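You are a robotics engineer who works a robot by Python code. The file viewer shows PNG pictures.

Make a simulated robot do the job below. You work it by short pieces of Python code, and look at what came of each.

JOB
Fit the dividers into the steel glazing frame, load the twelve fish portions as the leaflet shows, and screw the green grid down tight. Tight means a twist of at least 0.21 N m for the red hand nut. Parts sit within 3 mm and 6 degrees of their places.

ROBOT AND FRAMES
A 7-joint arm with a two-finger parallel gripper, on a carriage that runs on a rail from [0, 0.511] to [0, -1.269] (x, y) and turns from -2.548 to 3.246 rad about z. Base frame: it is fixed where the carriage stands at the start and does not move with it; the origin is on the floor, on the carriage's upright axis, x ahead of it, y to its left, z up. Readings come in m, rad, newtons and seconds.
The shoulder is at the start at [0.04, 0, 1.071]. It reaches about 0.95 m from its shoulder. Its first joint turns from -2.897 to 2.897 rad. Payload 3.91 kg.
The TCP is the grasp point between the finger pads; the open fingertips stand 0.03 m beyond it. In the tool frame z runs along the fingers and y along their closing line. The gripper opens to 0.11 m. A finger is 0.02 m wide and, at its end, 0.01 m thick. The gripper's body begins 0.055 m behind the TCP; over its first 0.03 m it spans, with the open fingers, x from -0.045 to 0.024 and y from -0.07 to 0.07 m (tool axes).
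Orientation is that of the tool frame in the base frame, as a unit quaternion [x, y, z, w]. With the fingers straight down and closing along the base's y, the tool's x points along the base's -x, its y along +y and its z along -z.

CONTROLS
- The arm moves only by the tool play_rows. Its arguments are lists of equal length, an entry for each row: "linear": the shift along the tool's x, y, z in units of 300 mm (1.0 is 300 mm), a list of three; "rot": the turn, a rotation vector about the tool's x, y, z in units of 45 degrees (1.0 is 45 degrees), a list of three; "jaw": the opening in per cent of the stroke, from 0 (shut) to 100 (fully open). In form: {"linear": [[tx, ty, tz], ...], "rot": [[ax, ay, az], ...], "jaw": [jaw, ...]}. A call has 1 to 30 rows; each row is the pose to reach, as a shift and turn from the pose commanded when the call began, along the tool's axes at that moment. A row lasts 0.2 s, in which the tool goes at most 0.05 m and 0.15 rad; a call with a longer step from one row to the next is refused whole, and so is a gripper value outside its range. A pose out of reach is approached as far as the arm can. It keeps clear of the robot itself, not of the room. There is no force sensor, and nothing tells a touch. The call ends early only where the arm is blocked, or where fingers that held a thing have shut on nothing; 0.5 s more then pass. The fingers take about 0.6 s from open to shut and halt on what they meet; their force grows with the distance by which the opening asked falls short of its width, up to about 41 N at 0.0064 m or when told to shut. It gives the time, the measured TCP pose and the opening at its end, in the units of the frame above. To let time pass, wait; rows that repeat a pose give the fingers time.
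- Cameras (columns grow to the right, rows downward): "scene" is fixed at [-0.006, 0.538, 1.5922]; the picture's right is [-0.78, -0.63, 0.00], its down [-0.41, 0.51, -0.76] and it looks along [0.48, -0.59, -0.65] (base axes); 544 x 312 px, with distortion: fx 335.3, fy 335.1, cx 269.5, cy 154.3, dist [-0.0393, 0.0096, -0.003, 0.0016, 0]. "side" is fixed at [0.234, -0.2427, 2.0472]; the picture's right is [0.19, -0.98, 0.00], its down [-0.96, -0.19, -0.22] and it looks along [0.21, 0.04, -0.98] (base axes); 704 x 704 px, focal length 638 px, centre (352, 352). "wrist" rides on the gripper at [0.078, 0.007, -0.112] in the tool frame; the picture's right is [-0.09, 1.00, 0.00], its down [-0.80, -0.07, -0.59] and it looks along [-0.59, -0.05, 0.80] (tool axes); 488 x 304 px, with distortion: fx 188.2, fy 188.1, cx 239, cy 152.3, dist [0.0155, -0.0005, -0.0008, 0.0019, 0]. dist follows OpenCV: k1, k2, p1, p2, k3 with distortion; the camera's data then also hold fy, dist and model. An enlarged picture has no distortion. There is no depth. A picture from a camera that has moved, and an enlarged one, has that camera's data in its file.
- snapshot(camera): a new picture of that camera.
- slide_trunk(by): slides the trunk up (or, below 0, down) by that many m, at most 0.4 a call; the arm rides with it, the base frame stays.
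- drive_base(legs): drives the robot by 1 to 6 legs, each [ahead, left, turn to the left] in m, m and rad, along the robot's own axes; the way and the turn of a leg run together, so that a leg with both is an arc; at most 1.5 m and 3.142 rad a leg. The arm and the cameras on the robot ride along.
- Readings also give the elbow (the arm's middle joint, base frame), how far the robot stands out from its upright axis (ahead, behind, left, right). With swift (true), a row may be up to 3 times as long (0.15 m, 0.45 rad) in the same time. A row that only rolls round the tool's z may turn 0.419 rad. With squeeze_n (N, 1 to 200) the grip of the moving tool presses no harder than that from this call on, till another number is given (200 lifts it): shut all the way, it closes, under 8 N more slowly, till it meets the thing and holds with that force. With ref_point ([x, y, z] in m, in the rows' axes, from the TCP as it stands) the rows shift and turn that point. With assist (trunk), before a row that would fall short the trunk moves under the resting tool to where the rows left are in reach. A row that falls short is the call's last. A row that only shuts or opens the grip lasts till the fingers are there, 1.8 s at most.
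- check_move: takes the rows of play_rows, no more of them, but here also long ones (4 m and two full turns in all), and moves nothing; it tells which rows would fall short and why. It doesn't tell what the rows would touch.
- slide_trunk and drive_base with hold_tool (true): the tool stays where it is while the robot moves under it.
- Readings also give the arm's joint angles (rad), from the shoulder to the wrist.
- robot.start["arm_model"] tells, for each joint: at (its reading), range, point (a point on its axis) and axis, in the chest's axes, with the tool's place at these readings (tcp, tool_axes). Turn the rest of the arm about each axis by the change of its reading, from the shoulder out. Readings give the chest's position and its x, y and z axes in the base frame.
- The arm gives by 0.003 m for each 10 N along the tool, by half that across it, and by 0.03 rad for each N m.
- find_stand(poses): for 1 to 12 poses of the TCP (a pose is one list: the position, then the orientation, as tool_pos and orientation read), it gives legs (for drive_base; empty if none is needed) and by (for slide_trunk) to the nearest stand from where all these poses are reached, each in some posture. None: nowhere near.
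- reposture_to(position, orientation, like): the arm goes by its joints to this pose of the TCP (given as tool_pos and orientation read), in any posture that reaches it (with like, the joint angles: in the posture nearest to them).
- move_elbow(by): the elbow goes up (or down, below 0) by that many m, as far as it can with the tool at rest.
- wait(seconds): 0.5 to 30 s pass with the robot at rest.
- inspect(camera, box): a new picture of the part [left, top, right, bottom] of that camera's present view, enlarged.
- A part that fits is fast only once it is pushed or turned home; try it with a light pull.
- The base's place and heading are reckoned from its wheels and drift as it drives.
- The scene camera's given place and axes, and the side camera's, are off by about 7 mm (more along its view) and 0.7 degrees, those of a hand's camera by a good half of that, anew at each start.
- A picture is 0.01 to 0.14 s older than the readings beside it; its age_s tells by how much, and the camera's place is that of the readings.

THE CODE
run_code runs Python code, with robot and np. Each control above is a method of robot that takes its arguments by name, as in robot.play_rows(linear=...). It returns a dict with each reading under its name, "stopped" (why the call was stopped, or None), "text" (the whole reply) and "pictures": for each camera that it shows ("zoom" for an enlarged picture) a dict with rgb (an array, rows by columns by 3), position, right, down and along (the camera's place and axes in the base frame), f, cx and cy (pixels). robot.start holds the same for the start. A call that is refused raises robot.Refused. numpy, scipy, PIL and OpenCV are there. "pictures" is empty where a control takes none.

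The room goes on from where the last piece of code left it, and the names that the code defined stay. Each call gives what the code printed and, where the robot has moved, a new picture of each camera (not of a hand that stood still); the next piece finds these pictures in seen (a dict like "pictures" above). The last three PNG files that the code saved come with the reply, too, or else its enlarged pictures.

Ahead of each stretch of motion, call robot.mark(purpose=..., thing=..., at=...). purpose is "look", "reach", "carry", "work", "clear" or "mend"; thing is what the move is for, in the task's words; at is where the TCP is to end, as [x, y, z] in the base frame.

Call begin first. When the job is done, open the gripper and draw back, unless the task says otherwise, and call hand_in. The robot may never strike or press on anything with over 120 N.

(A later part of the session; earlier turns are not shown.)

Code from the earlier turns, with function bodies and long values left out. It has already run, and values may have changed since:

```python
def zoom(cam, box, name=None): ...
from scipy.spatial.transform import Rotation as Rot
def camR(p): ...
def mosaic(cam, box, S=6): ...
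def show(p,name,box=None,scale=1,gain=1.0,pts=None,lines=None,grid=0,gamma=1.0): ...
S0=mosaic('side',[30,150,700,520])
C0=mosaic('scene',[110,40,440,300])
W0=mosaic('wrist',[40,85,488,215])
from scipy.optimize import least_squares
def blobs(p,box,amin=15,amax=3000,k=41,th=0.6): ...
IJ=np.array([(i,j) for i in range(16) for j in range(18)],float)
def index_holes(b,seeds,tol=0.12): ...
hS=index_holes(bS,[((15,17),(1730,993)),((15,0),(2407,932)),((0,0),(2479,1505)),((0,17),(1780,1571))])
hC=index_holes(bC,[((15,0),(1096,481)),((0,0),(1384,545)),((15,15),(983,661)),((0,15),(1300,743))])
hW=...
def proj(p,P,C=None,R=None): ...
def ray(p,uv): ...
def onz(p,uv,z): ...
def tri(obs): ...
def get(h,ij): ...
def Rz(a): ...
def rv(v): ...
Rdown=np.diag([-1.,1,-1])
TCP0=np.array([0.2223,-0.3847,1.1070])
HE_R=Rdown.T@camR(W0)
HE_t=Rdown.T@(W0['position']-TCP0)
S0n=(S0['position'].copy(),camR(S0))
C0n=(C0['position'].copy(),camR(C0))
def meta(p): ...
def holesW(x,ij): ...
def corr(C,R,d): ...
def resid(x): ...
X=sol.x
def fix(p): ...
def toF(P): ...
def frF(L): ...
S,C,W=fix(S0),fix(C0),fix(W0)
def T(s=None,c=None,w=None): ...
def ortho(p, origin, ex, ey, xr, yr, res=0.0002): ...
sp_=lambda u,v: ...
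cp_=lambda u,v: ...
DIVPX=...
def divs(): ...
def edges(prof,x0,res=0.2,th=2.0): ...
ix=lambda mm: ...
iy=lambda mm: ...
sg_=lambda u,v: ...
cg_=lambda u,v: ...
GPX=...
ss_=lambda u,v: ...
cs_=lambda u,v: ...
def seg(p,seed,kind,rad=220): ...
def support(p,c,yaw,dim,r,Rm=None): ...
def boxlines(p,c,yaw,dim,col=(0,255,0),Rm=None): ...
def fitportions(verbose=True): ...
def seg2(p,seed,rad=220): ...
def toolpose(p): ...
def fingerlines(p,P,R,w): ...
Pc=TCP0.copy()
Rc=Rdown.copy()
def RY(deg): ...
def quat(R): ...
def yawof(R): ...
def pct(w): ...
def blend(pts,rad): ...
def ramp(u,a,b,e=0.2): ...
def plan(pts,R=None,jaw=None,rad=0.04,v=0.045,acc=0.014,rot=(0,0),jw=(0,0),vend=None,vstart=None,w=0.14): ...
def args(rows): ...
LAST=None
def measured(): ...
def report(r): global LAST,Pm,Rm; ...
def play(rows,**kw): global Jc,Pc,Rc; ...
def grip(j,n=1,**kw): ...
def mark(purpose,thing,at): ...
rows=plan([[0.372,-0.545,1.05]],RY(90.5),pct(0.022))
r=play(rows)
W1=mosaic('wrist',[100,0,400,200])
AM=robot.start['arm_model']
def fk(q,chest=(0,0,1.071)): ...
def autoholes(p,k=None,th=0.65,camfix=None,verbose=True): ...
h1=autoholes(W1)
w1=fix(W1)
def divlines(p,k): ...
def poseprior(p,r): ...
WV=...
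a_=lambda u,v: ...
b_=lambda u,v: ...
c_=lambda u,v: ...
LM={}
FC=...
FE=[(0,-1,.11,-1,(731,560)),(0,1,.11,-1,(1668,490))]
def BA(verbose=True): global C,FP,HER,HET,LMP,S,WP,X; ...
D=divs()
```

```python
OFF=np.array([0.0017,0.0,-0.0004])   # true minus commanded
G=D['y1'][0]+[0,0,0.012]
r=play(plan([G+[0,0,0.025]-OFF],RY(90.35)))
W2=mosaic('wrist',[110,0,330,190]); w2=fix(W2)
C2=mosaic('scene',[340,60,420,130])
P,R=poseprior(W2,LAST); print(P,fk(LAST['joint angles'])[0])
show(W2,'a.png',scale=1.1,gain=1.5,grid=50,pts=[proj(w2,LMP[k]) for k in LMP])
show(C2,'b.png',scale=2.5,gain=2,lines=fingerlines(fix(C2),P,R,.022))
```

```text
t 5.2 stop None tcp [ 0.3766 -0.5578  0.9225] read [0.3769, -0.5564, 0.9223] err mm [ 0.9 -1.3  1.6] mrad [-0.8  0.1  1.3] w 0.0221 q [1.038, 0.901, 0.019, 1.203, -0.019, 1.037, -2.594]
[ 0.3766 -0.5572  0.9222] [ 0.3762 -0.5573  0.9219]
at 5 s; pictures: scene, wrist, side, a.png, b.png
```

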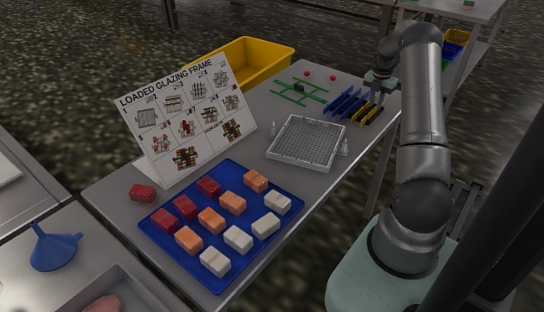

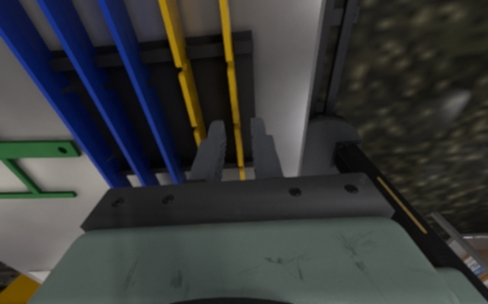

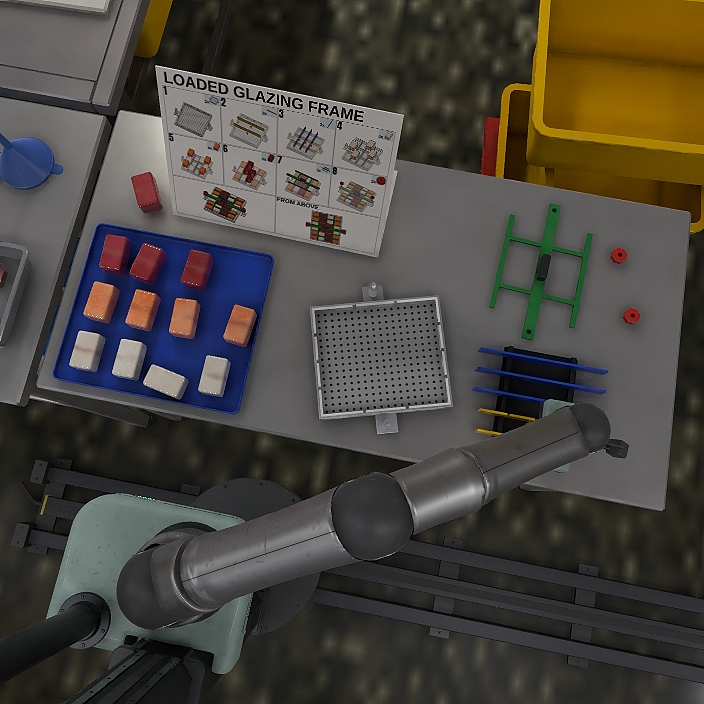

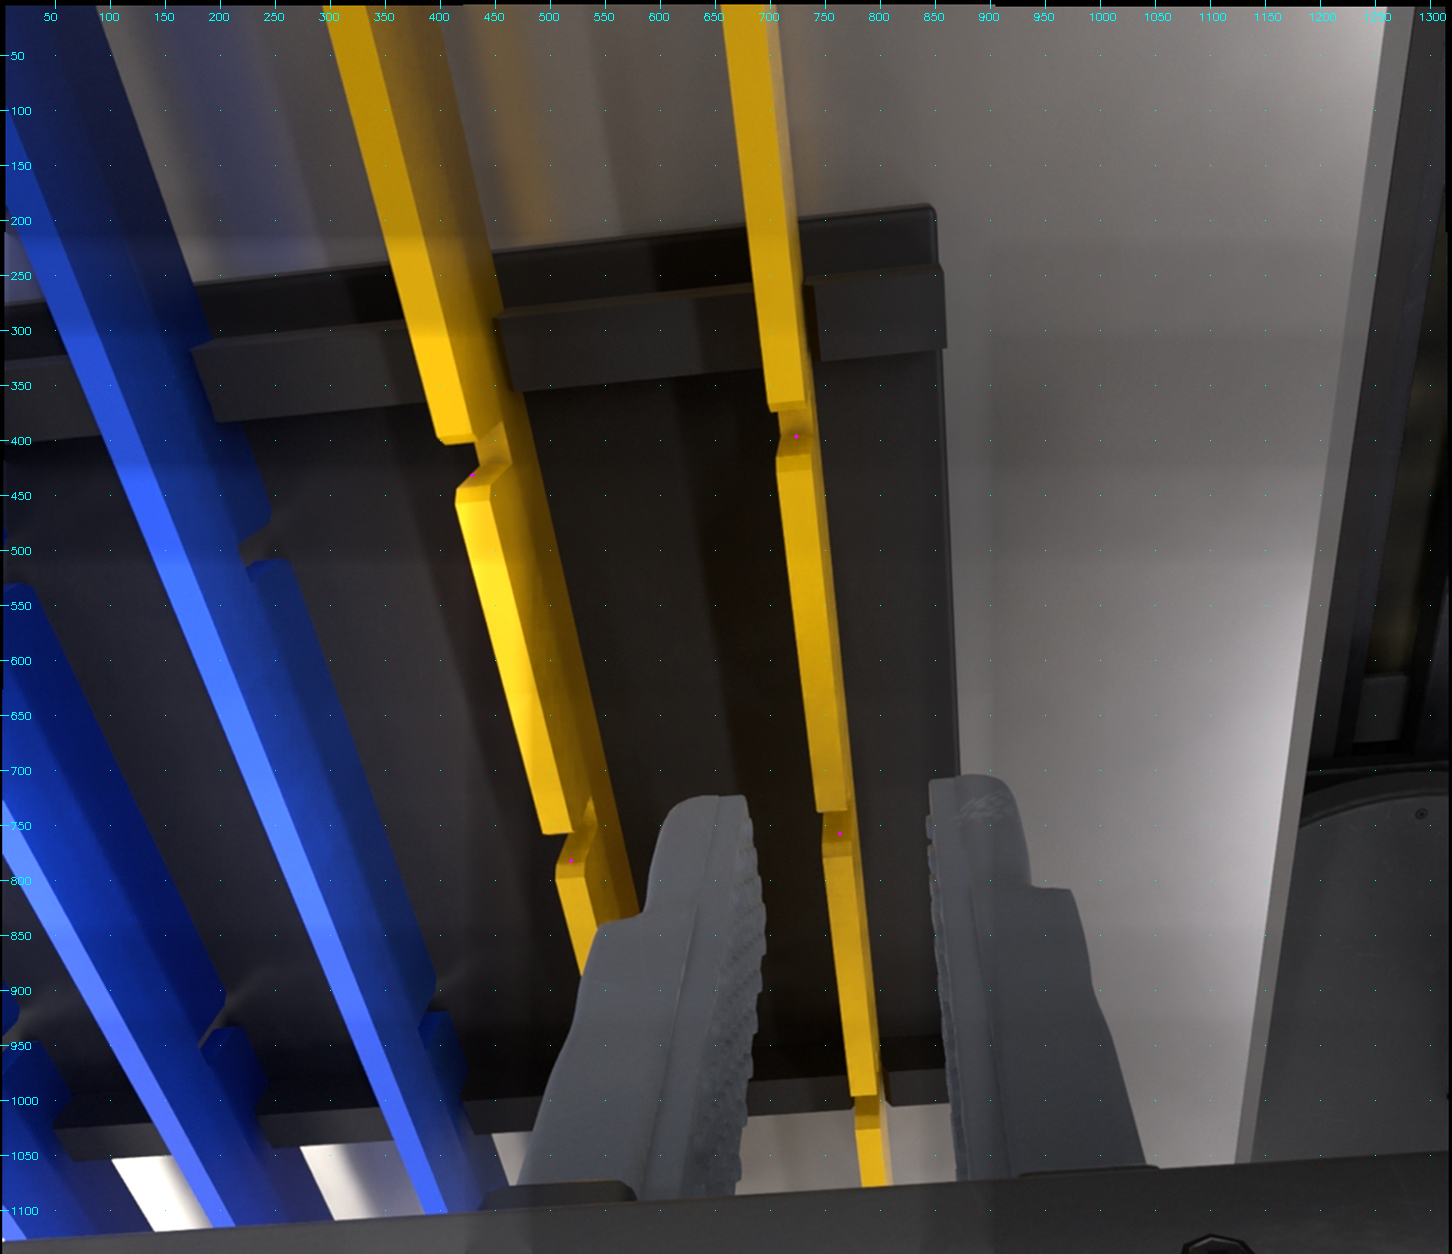

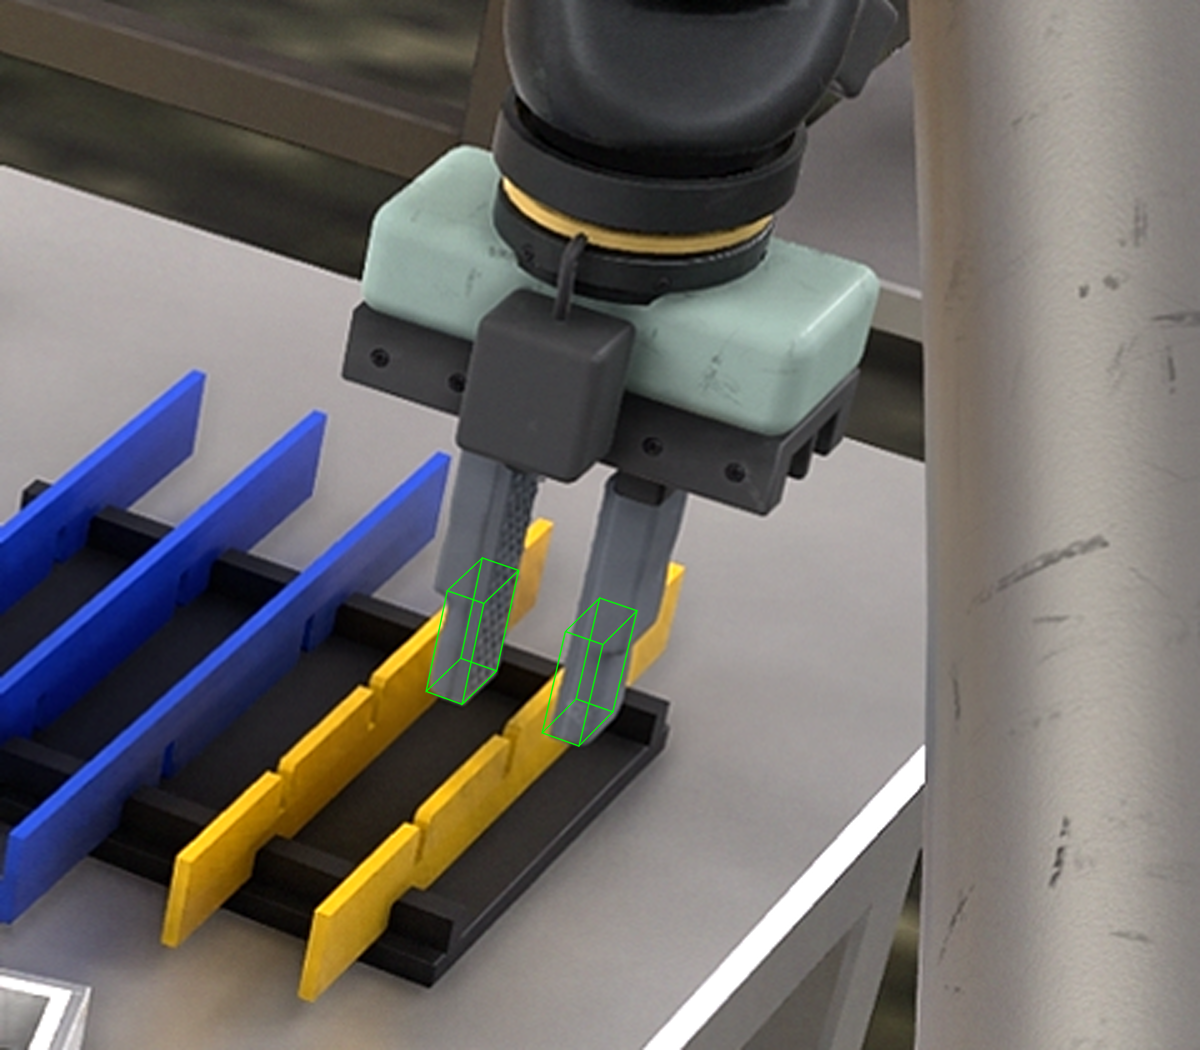

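```python
def addview(p,h=None):
    WV.append(dict(p=meta(p),h=h,pose=poseprior(p,LAST),r=LAST,cmd=(Pc.copy(),Rc.copy()))); return len(WV)-1
i=addview(W2); s_=lambda u,v:(u/1.1,v/1.1)
LM['y1n2'][i]=s_(790,430); LM['y1n1'][i]=s_(834.3,834.5); LM['y2n2'][i]=s_(463.5,469); LM['y2n1'][i]=s_(563.8,856.5)
LM['y1n0']={'S':sp_(343,897),'C':cp_(1006,692),1:c_(545,1033),i:s_(866.3,1113)}
import inspect as _i
def BA(verbose=True):
    global X,LMP,WP,S,C,FP,HER,HET
    keys=list(LM); n=len(WV)
    def cams(x):
        hC_,hR_=corr(HE_t,HE_R,x[12:18]); out=[]
        for i,w in enumerate(WV):
            d=x[27+6*i:33+6*i]; P=w['pose'][0]+d[:3]; R=rv(d[3:])@w['pose'][1]
            out.append((P+R@hC_,R@hR_,P,R))
        return out,hC_,hR_
    def f(x):
        sC=corr(*S0n,x[0:6]); cC=corr(*C0n,x[6:12]); wc,hC_,hR_=cams(x)
        r=[((proj(S0,holesW(x,hS[0]),*sC)-hS[1])/0.15).ravel(),((proj(C0,holesW(x,hC[0]),*cC)-hC[1])/0.2).ravel()]
        for i,w in enumerate(WV):
            if w['h'] is not None: r.append(((proj(w['p'],holesW(x,w['h'][0]),*wc[i][:2])-w['h'][1])/0.3).ravel())
            r.append(x[27+6*i:33+6*i]/np.array([.0005]*3+[.001]*3))
        L=x[27+6*n:].reshape(-1,3)
        for k,P in zip(keys,L):
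            for c,uv in LM[k].items():
                q=proj(S0,P,*sC) if c=='S' else proj(C0,P,*cC) if c=='C' else proj(WV[c]['p'],P,*wc[c][:2])
                r.append((q-uv)/0.6)
        for i,s,w,sx,uv in FC: r.append((proj(WV[i]['p'],[sx*x[24],s*(w/2+x[25]),x[26]],hC_,hR_)-uv)/1.0)
        for i,s,w,sx,uv in FE:
            a,b=proj(WV[i]['p'],[[sx*x[24],s*(w/2+x[25]),z] for z in (0.03,-0.02)],hC_,hR_); d=(b-a)/np.linalg.norm(b-a); e=np.array(uv)-a
            r.append([(d[0]*e[1]-d[1]*e[0])/1.5])
        sp=np.array([.005,.005,.008,.008,.008,.008])
        r+=[x[0:6]/sp,x[6:12]/sp,x[12:18]/(sp*0.55),(x[24:27]-[.01,0.0005,.03])/[.0003,.0004,.0003],(x[22:24]-[.0125,.233/18])/1e-5]
        return np.concatenate(r)
    L0=[tri([((S if c=='S' else C if c=='C' else fix(WV[c]['p'])),uv) for c,uv in LM[k].items()])[0] for k in keys]
    x0=np.r_[X[:24],.01,0,.03,np.zeros(6*n),np.ravel(L0)]
    s=least_squares(f,x0,x_scale=0.001); s=least_squares(f,s.x,x_scale=0.001,loss='soft_l1',f_scale=2.5); X=s.x[:24]; FP=s.x[24:27]
    LMP=dict(zip(keys,s.x[27+6*n:].reshape(-1,3))); WP,HET,HER=cams(s.x); S,C=fix(S0),fix(C0)
    sd_=np.sqrt(np.diag(np.linalg.inv(s.jac.T@s.jac)))
    if verbose:
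        print((X[:18].reshape(3,6)*1000).round(2),'sd HE',(sd_[12:18]*1000).round(2)); print('frame',X[18:]*1000,'sd',(sd_[18:24]*1000).round(3)); print('finger',FP*1000,'rms',np.sqrt((s.fun**2).mean()),'max',np.abs(s.fun).max())
        for i,w in enumerate(WV): print(i,'vs reading',(s.x[27+6*i:33+6*i]*1000).round(2),'vs cmd',((WP[i][2]-w['cmd'][0])*1000).round(2),(Rot.from_matrix(WP[i][3]@w['cmd'][1].T).as_rotvec()*1000).round(2))
BA(); D=divs(); print(WP[-1][2],yawof(WP[-1][3]),LMP['y1n1'])
```

```text
[[  3.63   4.6   -3.11  -5.71   1.74   0.33]
 [ -3.92  -0.46 -10.48  -0.49  -8.6    8.56]
 [  1.74   0.19  -2.58   7.07  -7.02  -0.29]] sd HE [0.2  0.27 0.47 1.1  1.16 1.01]
frame [ 480.4446 -254.4695  856.2164  287.533    12.4994   12.9447] sd [0.46  0.437 0.618 1.353 0.007 0.007]
finger [ 9.7604  0.6709 30.0211] rms 0.43469092554834743 max 2.7650898244398077
0 vs reading [ 0.14 -0.39  0.45  0.43 -1.24  0.81] vs cmd [ 0.39 -0.67  0.56] [ 0.49 -1.33  0.61]
1 vs reading [ 0.24  0.21  0.07 -1.74 -0.78 -1.23] vs cmd [ 2.02  0.06 -0.27] [-1.91  1.43 -1.81]
2 vs reading [-0.37  0.17 -0.58 -0.25 -0.14  0.27] vs cmd [ 0.54 -0.44  0.74] [-1.43  0.62  1.64]
b3 [ 0.5287 -0.436   0.8845] [ 0.5302 -0.6758  0.8835] 0.08 0.08 mid [ 0.5295 -0.5558  0.884 ] ang 90.27 len 0.2395
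b2 [ 0.4906 -0.4361  0.8848] [ 0.4923 -0.6761  0.8835] 0.01 0.08 mid [ 0.4915 -0.556   0.8842] ang 90.37 len 0.2396
b1 [ 0.4526 -0.4362  0.8848] [ 0.4544 -0.6763  0.8832] 0.05 0.01 mid [ 0.4535 -0.5562  0.884 ] ang 90.37 len 0.2397
y2 [ 0.4147 -0.4531  0.8837] [ 0.4163 -0.6598  0.8837] 0.23 0.08 mid [ 0.4155 -0.5564  0.8837] ang 90.36 len 0.2067
y1 [ 0.3768 -0.4533  0.8839] [ 0.3783 -0.6602  0.8836] 0.09 0.1 mid [ 0.3776 -0.5567  0.8838] ang 90.35 len 0.2069
[ 0.3762 -0.557   0.9217] 90.4439446798862 [ 0.3776 -0.5559  0.8837]
at 5 s; pictures: none, as the robot has not moved
```

```python
r=play(plan([Pc+[0.0014,0.0006,-0.026]],RY(90.3)))
r=grip(0)
Wg=mosaic('wrist',[195,0,275,190]); show(Wg,'a.png',scale=1,gain=1.5,grid=50)
FY=np.degrees(X[21])
if 0.001<r['gripper_width']<0.006:
    OFF=np.array([0.0008,-0.0003,0.0004])
    tgt=frF([0,0.0395,0.038])
    mark('carry','yellow divider',tgt)
    rows=plan([[Pc[0],Pc[1],0.985],[tgt[0]-OFF[0],tgt[1]-OFF[1],0.985],tgt+[0,0,0.023]-OFF],RY(FY),rad=[(0.06,0.08),(0.08,0.05)],rot=(0.04,0.03),vstart=(0.015,0.012))
    print(len(rows)); r=play(rows)
```

```text
t 6.2 stop None tcp [ 0.3774 -0.5568  0.8955] read [0.378, -0.5564, 0.895] err mm [ 0.3 -0.8  0.6] mrad [-0.9  1.2  1.2] w 0.0221 q [1.035, 0.939, 0.021, 1.21, -0.023, 0.993, -2.59]
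t 6.7 stop None tcp [ 0.3774 -0.5568  0.8961] read [0.378, -0.5564, 0.8955] err mm [ 0.3 -0.8  1.1] mrad [-0.5  1.1  1.3] w 0.0035 q [1.035, 0.939, 0.021, 1.21, -0.021, 0.993, -2.59]
16
t 10.4 stop None tcp [ 0.4681 -0.2173  0.9171] read [0.4692, -0.2151, 0.9155] err mm [-0.3 -1.   0.3] mrad [2.4 1.7 2.5] w 0.0035 q [0.311, 0.543, -0.194, 1.93, 0.162, 0.688, -0.894]
at 10 s; pictures: scene, wrist, side, a.png
```

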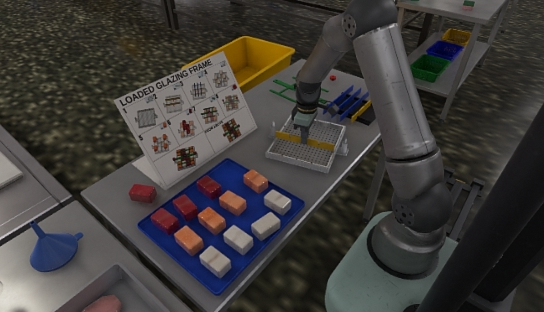

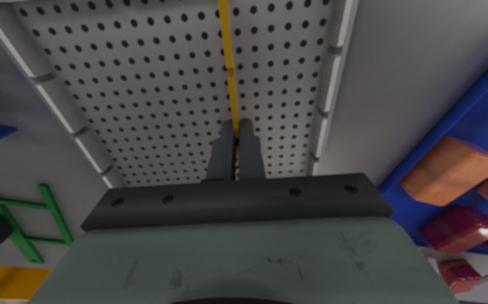

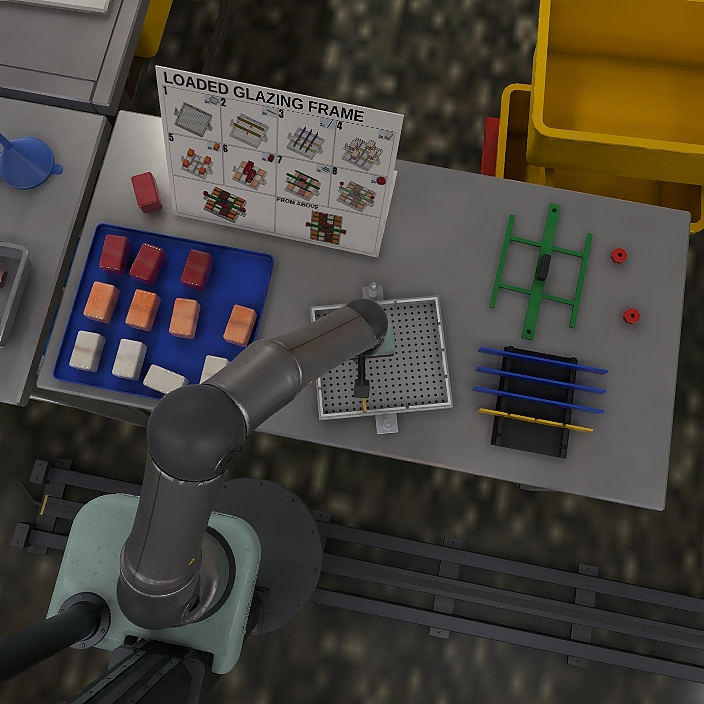

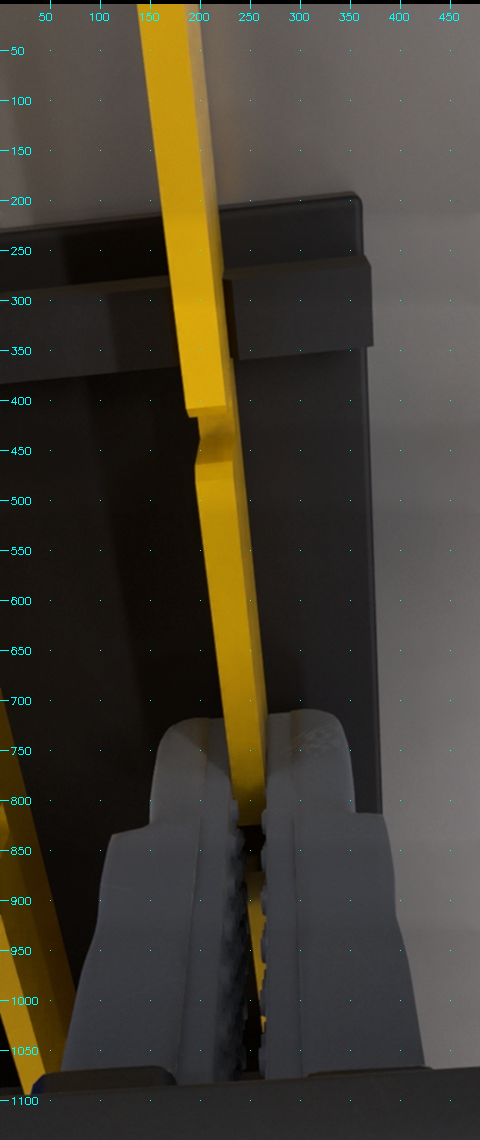

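```python
W3=mosaic('wrist',[20,0,350,190]); h3=autoholes(W3); i=addview(W3,h3); BA()
print('tcp in frame',toF(WP[-1][2])*1000,yawof(WP[-1][3])-np.degrees(X[21]))
C3=fix(mosaic('scene',[262,118,352,170])); S3=fix(mosaic('side',[320,320,437,437]))
cen=WP[-1][2]+WP[-1][3]@[0,0,0.025]; Rd=WP[-1][3]
show(C3,'a.png',[60,50,460,280],4,gain=1.7,grid=20,lines=boxlines(C3,cen,0,[.207,.004,.026],Rm=Rd))
show(S3,'b.png',[220,460,340,600],7,gain=1.3,grid=20,lines=boxlines(S3,cen,0,[.207,.004,.026],Rm=Rd))
show(W3,'c.png',scale=0.6,pts=h3[1])
```

```text
holes 210 offset mm [-1.02 -0.59] area 20.7
[[  3.51   5.09  -3.23  -5.51   1.44  -0.66]
 [ -2.99  -0.05 -11.08  -0.54  -9.42   7.91]
 [  1.57   0.01  -2.55   5.98  -6.05  -0.53]] sd HE [0.16 0.23 0.47 0.75 0.89 0.89]
frame [ 480.1734 -254.045   856.1486  288.5599   12.5012   12.9458] sd [0.351 0.333 0.56  1.093 0.006 0.007]
finger [ 9.7592  0.6577 30.0178] rms 0.4354972811718017 max 2.9203301742215144
0 vs reading [-0.08 -0.26  0.37  0.03 -0.39  1.12] vs cmd [ 0.17 -0.54  0.47] [ 0.1  -0.48  0.92]
1 vs reading [ 0.28  0.32  0.02 -2.17 -0.99 -0.93] vs cmd [ 2.06  0.17 -0.32] [-2.35  1.22 -1.51]
2 vs reading [-0.35  0.35 -0.62 -0.26 -0.15  0.38] vs cmd [ 0.56 -0.26  0.7 ] [-1.44  0.61  1.75]
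3 vs reading [ 0.18 -0.41  0.15  0.79 -0.9  -0.36] vs cmd [ 0.52 -0.17 -0.39] [5.01 1.51 2.54]
tcp in frame [-0.0476 39.2189 60.2742] 0.08647890687408477
at 10 s; pictures: a.png, b.png, c.png
```

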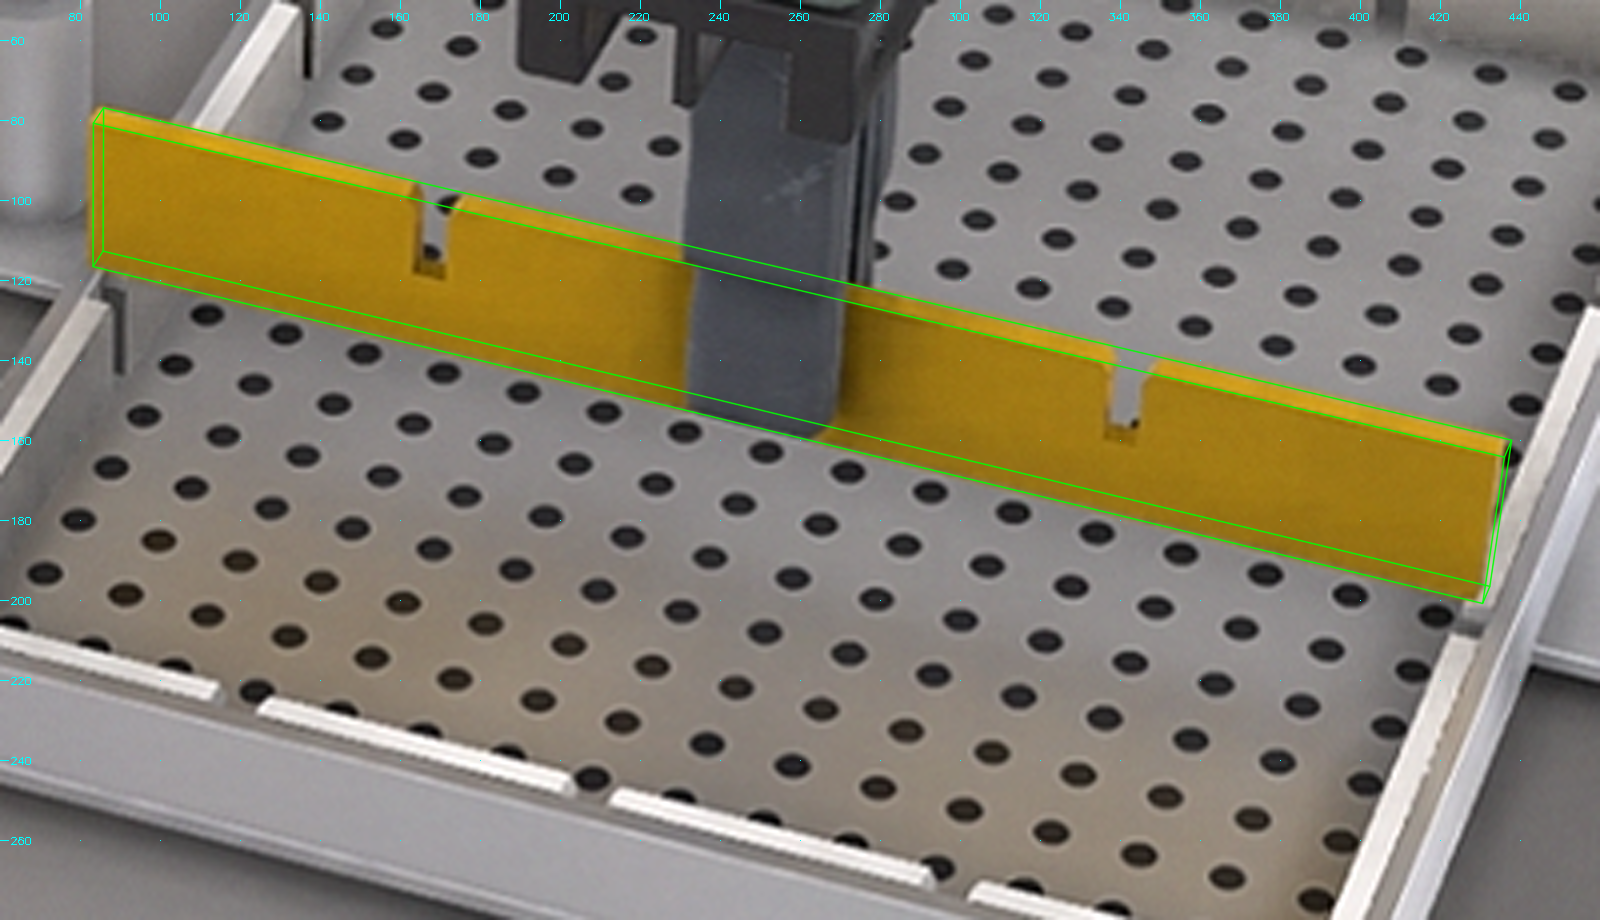

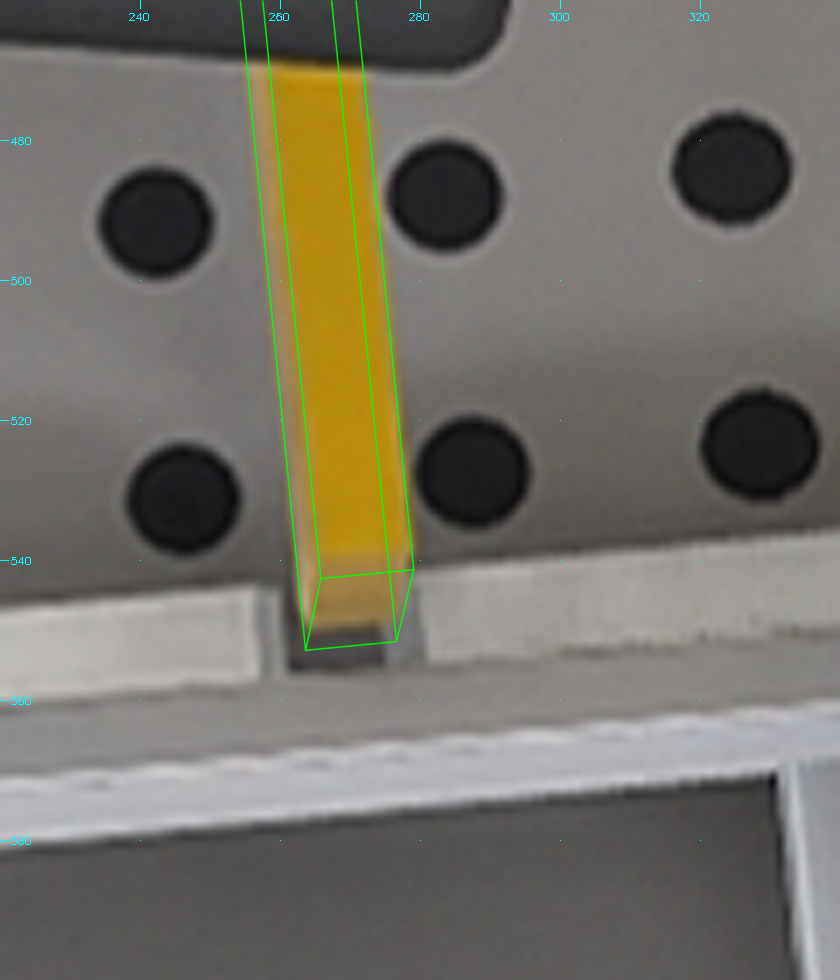

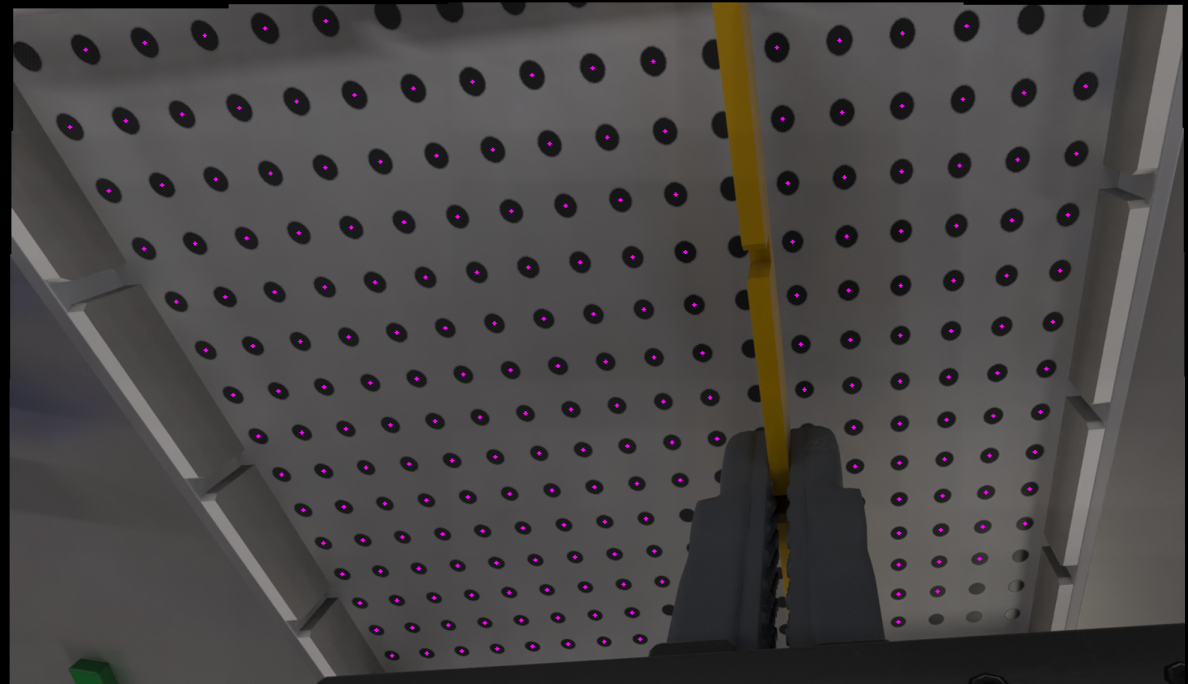

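```python
FY=np.degrees(X[21])
def dF(v): return Rz(X[21])@np.array(v,float)
p0=Pc.copy(); R1=Rz(np.radians(-0.07))@Rc
rows=[(p0+dF([-0.00065,0.0001,-0.002]),R1,0),(p0+dF([-0.00065,0.0001,-0.005]),R1,0),(p0+dF([-0.00065,0.0001,-0.009]),R1,0)]
r=play(rows)
def pnp(p,h,g=None):
    q=fix(p) if g is None else g; C_,R_=q['position'],camR(q)
    s=least_squares(lambda d:(proj(p,holesW(X,h[0]),*corr(C_,R_,d))-h[1]).ravel(),np.zeros(6),x_scale=.001)
    s=least_squares(lambda d:(proj(p,holesW(X,h[0]),*corr(C_,R_,d))-h[1]).ravel(),s.x,x_scale=.001,loss='soft_l1',f_scale=0.4)
    C_,R_=corr(C_,R_,s.x); R=R_@HER.T; P=C_-R@HET
    q=dict(p); q.update(position=C_,right=R_[:,0],down=R_[:,1],along=R_[:,2])
    print('pnp rms %.2f'%np.sqrt((s.fun**2).mean()),'tcp in frame',(toF(P)*1000).round(2),'yaw %.2f'%(yawof(R)-np.degrees(X[21])),'tilt',(Rz(X[21]).T@R[:,2]*1000)[:2].round(1),'vs cmd',((P-Pc)*1000).round(2))
    return P,R,q
W4=mosaic('wrist',[110,0,330,140],S=4); h4=autoholes(W4); P,R,w4=pnp(W4,h4)
C3=fix(mosaic('scene',[262,118,352,170])); S3=fix(mosaic('side',[320,320,437,437]))
cen=frF([0,0.0395,toF(P)[2]-0.025])
show(C3,'a.png',[60,50,460,280],4,gain=1.7,grid=20,lines=boxlines(C3,cen,X[21],[.207,.004,.026]))
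show(S3,'b.png',[220,460,340,600],5,gain=1.3,grid=20,lines=boxlines(S3,cen,X[21],[.207,.004,.026]))
```

```text
t 11.5 stop None tcp [ 0.4692 -0.2166  0.9094] read [0.468, -0.2164, 0.9085] err mm [ 1.4 -0.2  1.5] mrad [-8.9 15.7  0.7] w 0.0035 q [0.297, 0.56, -0.204, 1.93, 0.15, 0.679, -0.876]
holes 112 offset mm [ 1.48 -0.49] area 19.8
pnp rms 0.08 tcp in frame [-1.43 39.39 53.41] yaw -0.06 tilt [-17.1  -2. ] vs cmd [-0.2  -0.31  1.74]
at 11 s; pictures: scene, wrist, side, a.png, b.png
```

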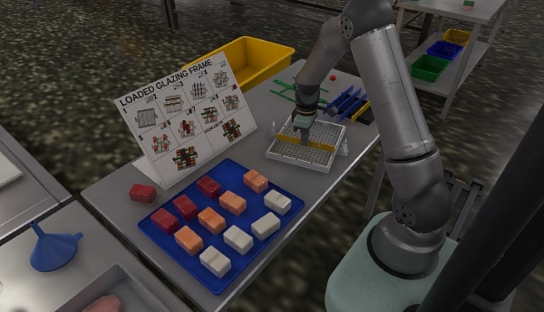

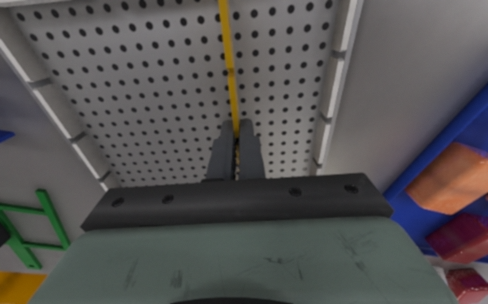

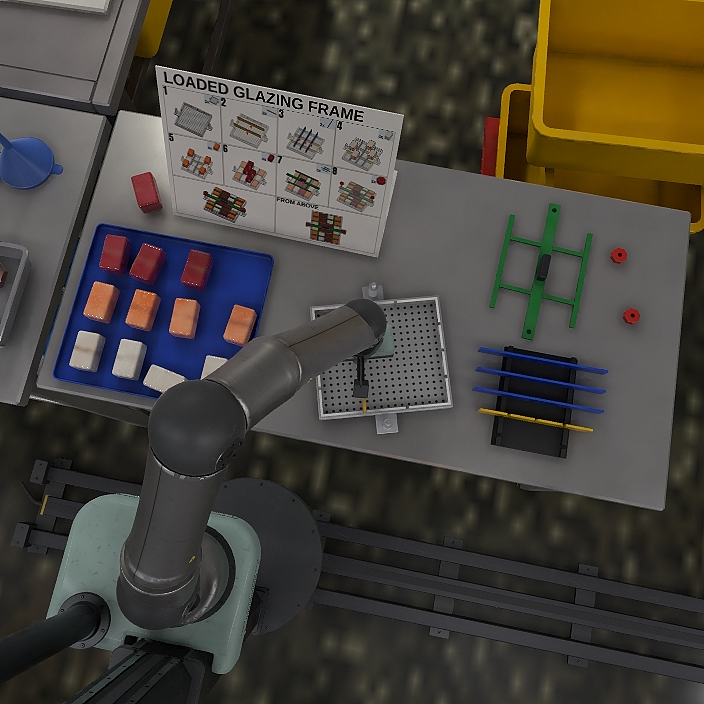

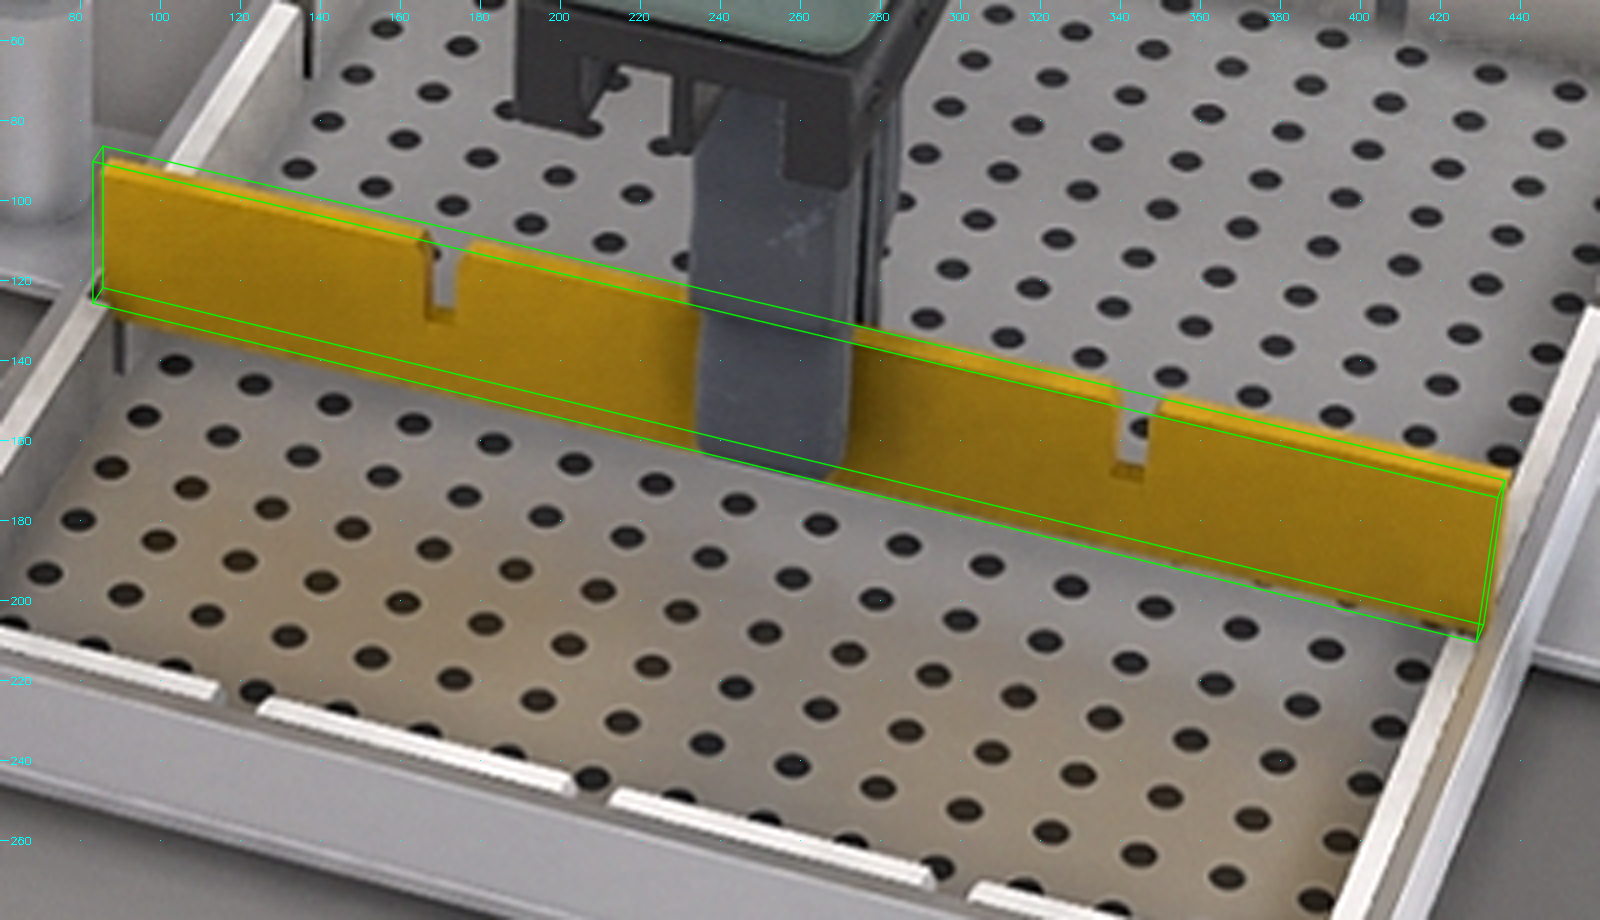

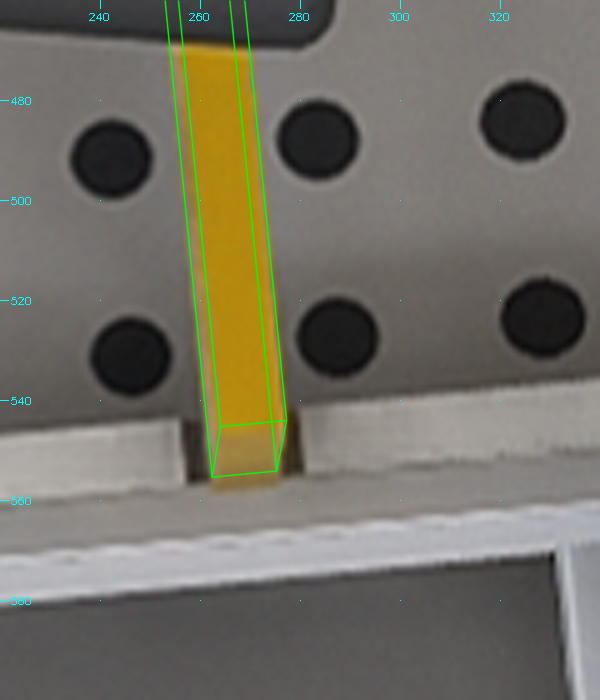

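```python
p0=Pc.copy()
rows=[(p0+dF([0.0005,0,0.0012]),Rc,0),(p0+dF([0.0012,0,0.0014]),Rc,0)]
r=play(rows)
def wpose(box=[110,0,330,140],S=4,**kw):
    global W4
    W4=mosaic('wrist',box,S=S); h4=autoholes(W4,**kw); return pnp(W4,h4)
P,R,w4=wpose()
C3=fix(mosaic('scene',[262,118,352,170])); S3=fix(mosaic('side',[320,320,437,437]))
autoholes(S3,camfix=S3)
cen=frF([0,0.0395,toF(P)[2]-0.025])
show(C3,'a.png',[60,50,460,280],4,gain=1.7,grid=20,lines=boxlines(C3,cen,X[21],[.207,.004,.026]))
show(S3,'b.png',[220,460,340,600],5,gain=1.3,grid=20,lines=boxlines(S3,cen,X[21],[.207,.004,.026]))
```

```text
t 12.1 stop None tcp [ 0.468  -0.2164  0.9112] read [0.4674, -0.2152, 0.9108] err mm [-1.  -0.4  2. ] mrad [-5.1  7.8  0.8] w 0.0035 q [0.304, 0.555, -0.199, 1.936, 0.155, 0.672, -0.885]
holes 112 offset mm [ 0.51 -0.61] area 20.3
pnp rms 0.09 tcp in frame [-1.31 39.86 54.  ] yaw 0.05 tilt [-7.5 -0.8] vs cmd [-1.37 -0.16  0.93]
holes 147 offset mm [-0.05 -0.02] area 20.8
at 12 s; pictures: scene, wrist, side, a.png, b.png
```

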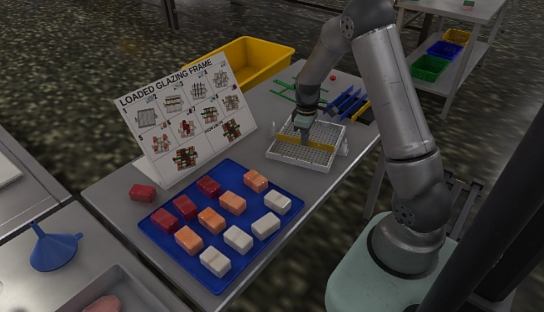

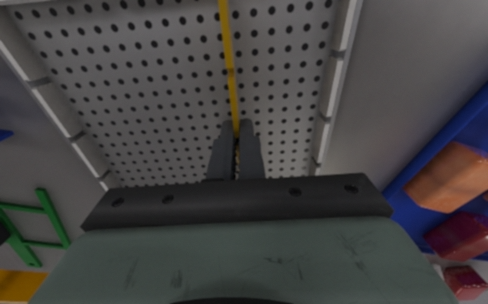

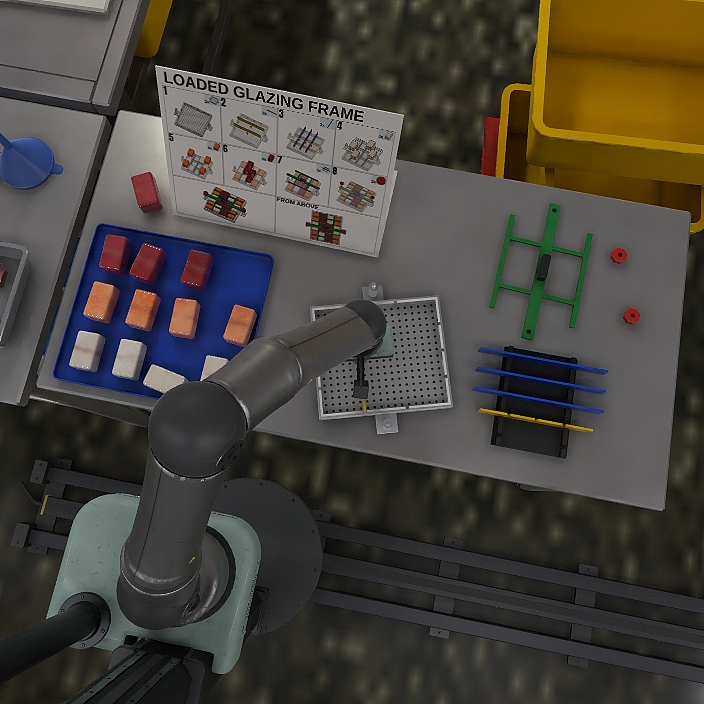

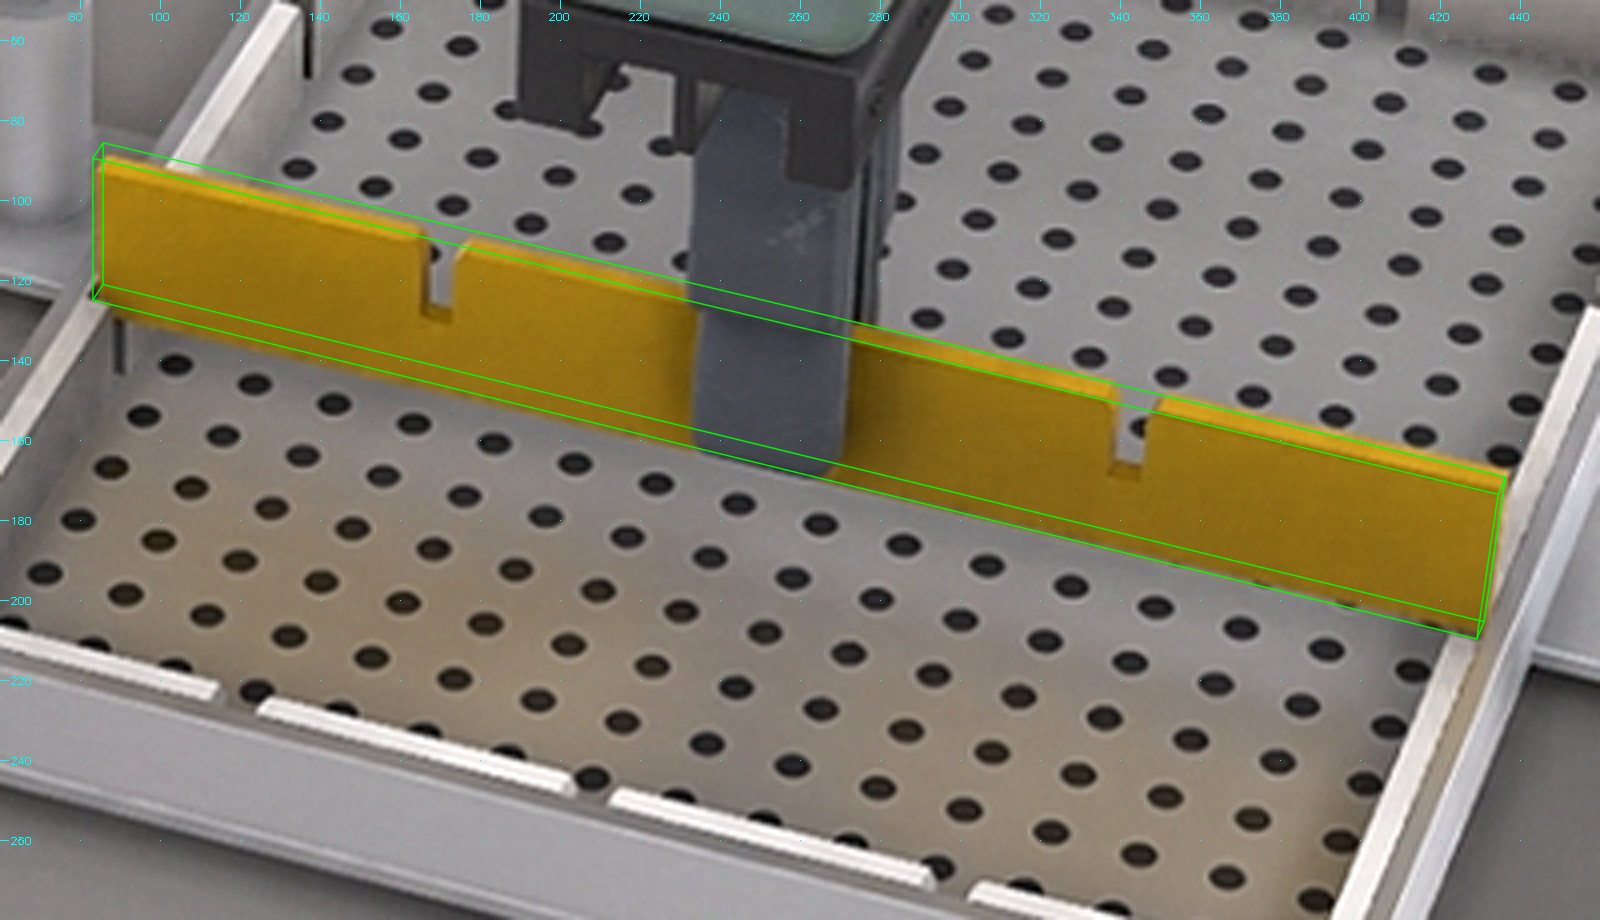

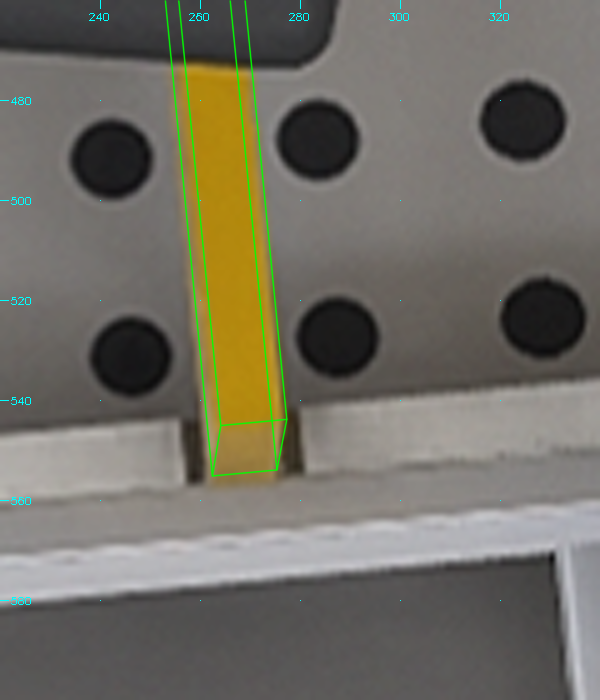

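```python
p0=Pc.copy()
rows=[(p0+dF([0.0007,-0.0001,0.0]),Rc,0),(p0+dF([0.0013,-0.0002,0.0]),Rc,0)]
r=play(rows)
P,R,w4=wpose()
C3=fix(mosaic('scene',[262,118,352,170])); S3=fix(mosaic('side',[320,320,437,437]))
autoholes(S3,camfix=S3)
cen=frF([0,0.0395,toF(P)[2]-0.025])
show(C3,'a.png',[60,50,460,280],4,gain=1.7,grid=20,lines=boxlines(C3,cen,X[21],[.207,.004,.026]))
show(S3,'b.png',[220,460,340,600],5,gain=1.3,grid=20)
```

```text
t 12.7 stop None tcp [ 0.4684 -0.2159  0.9098] read [0.4683, -0.2162, 0.9106] err mm [-1.8 -0.1  0.5] mrad [-0.5 -0.8  1.8] w 0.0035 q [0.311, 0.553, -0.192, 1.937, 0.164, 0.667, -0.892]
holes 110 offset mm [-0.07  0.39] area 20.1
pnp rms 0.09 tcp in frame [-0.49 39.4  53.88] yaw -0.07 tilt [2.3 0.3] vs cmd [-1.75 -0.55  0.82]
holes 146 offset mm [-0.03  0.01] area 20.7
at 13 s; pictures: scene, wrist, side, a.png, b.png
```

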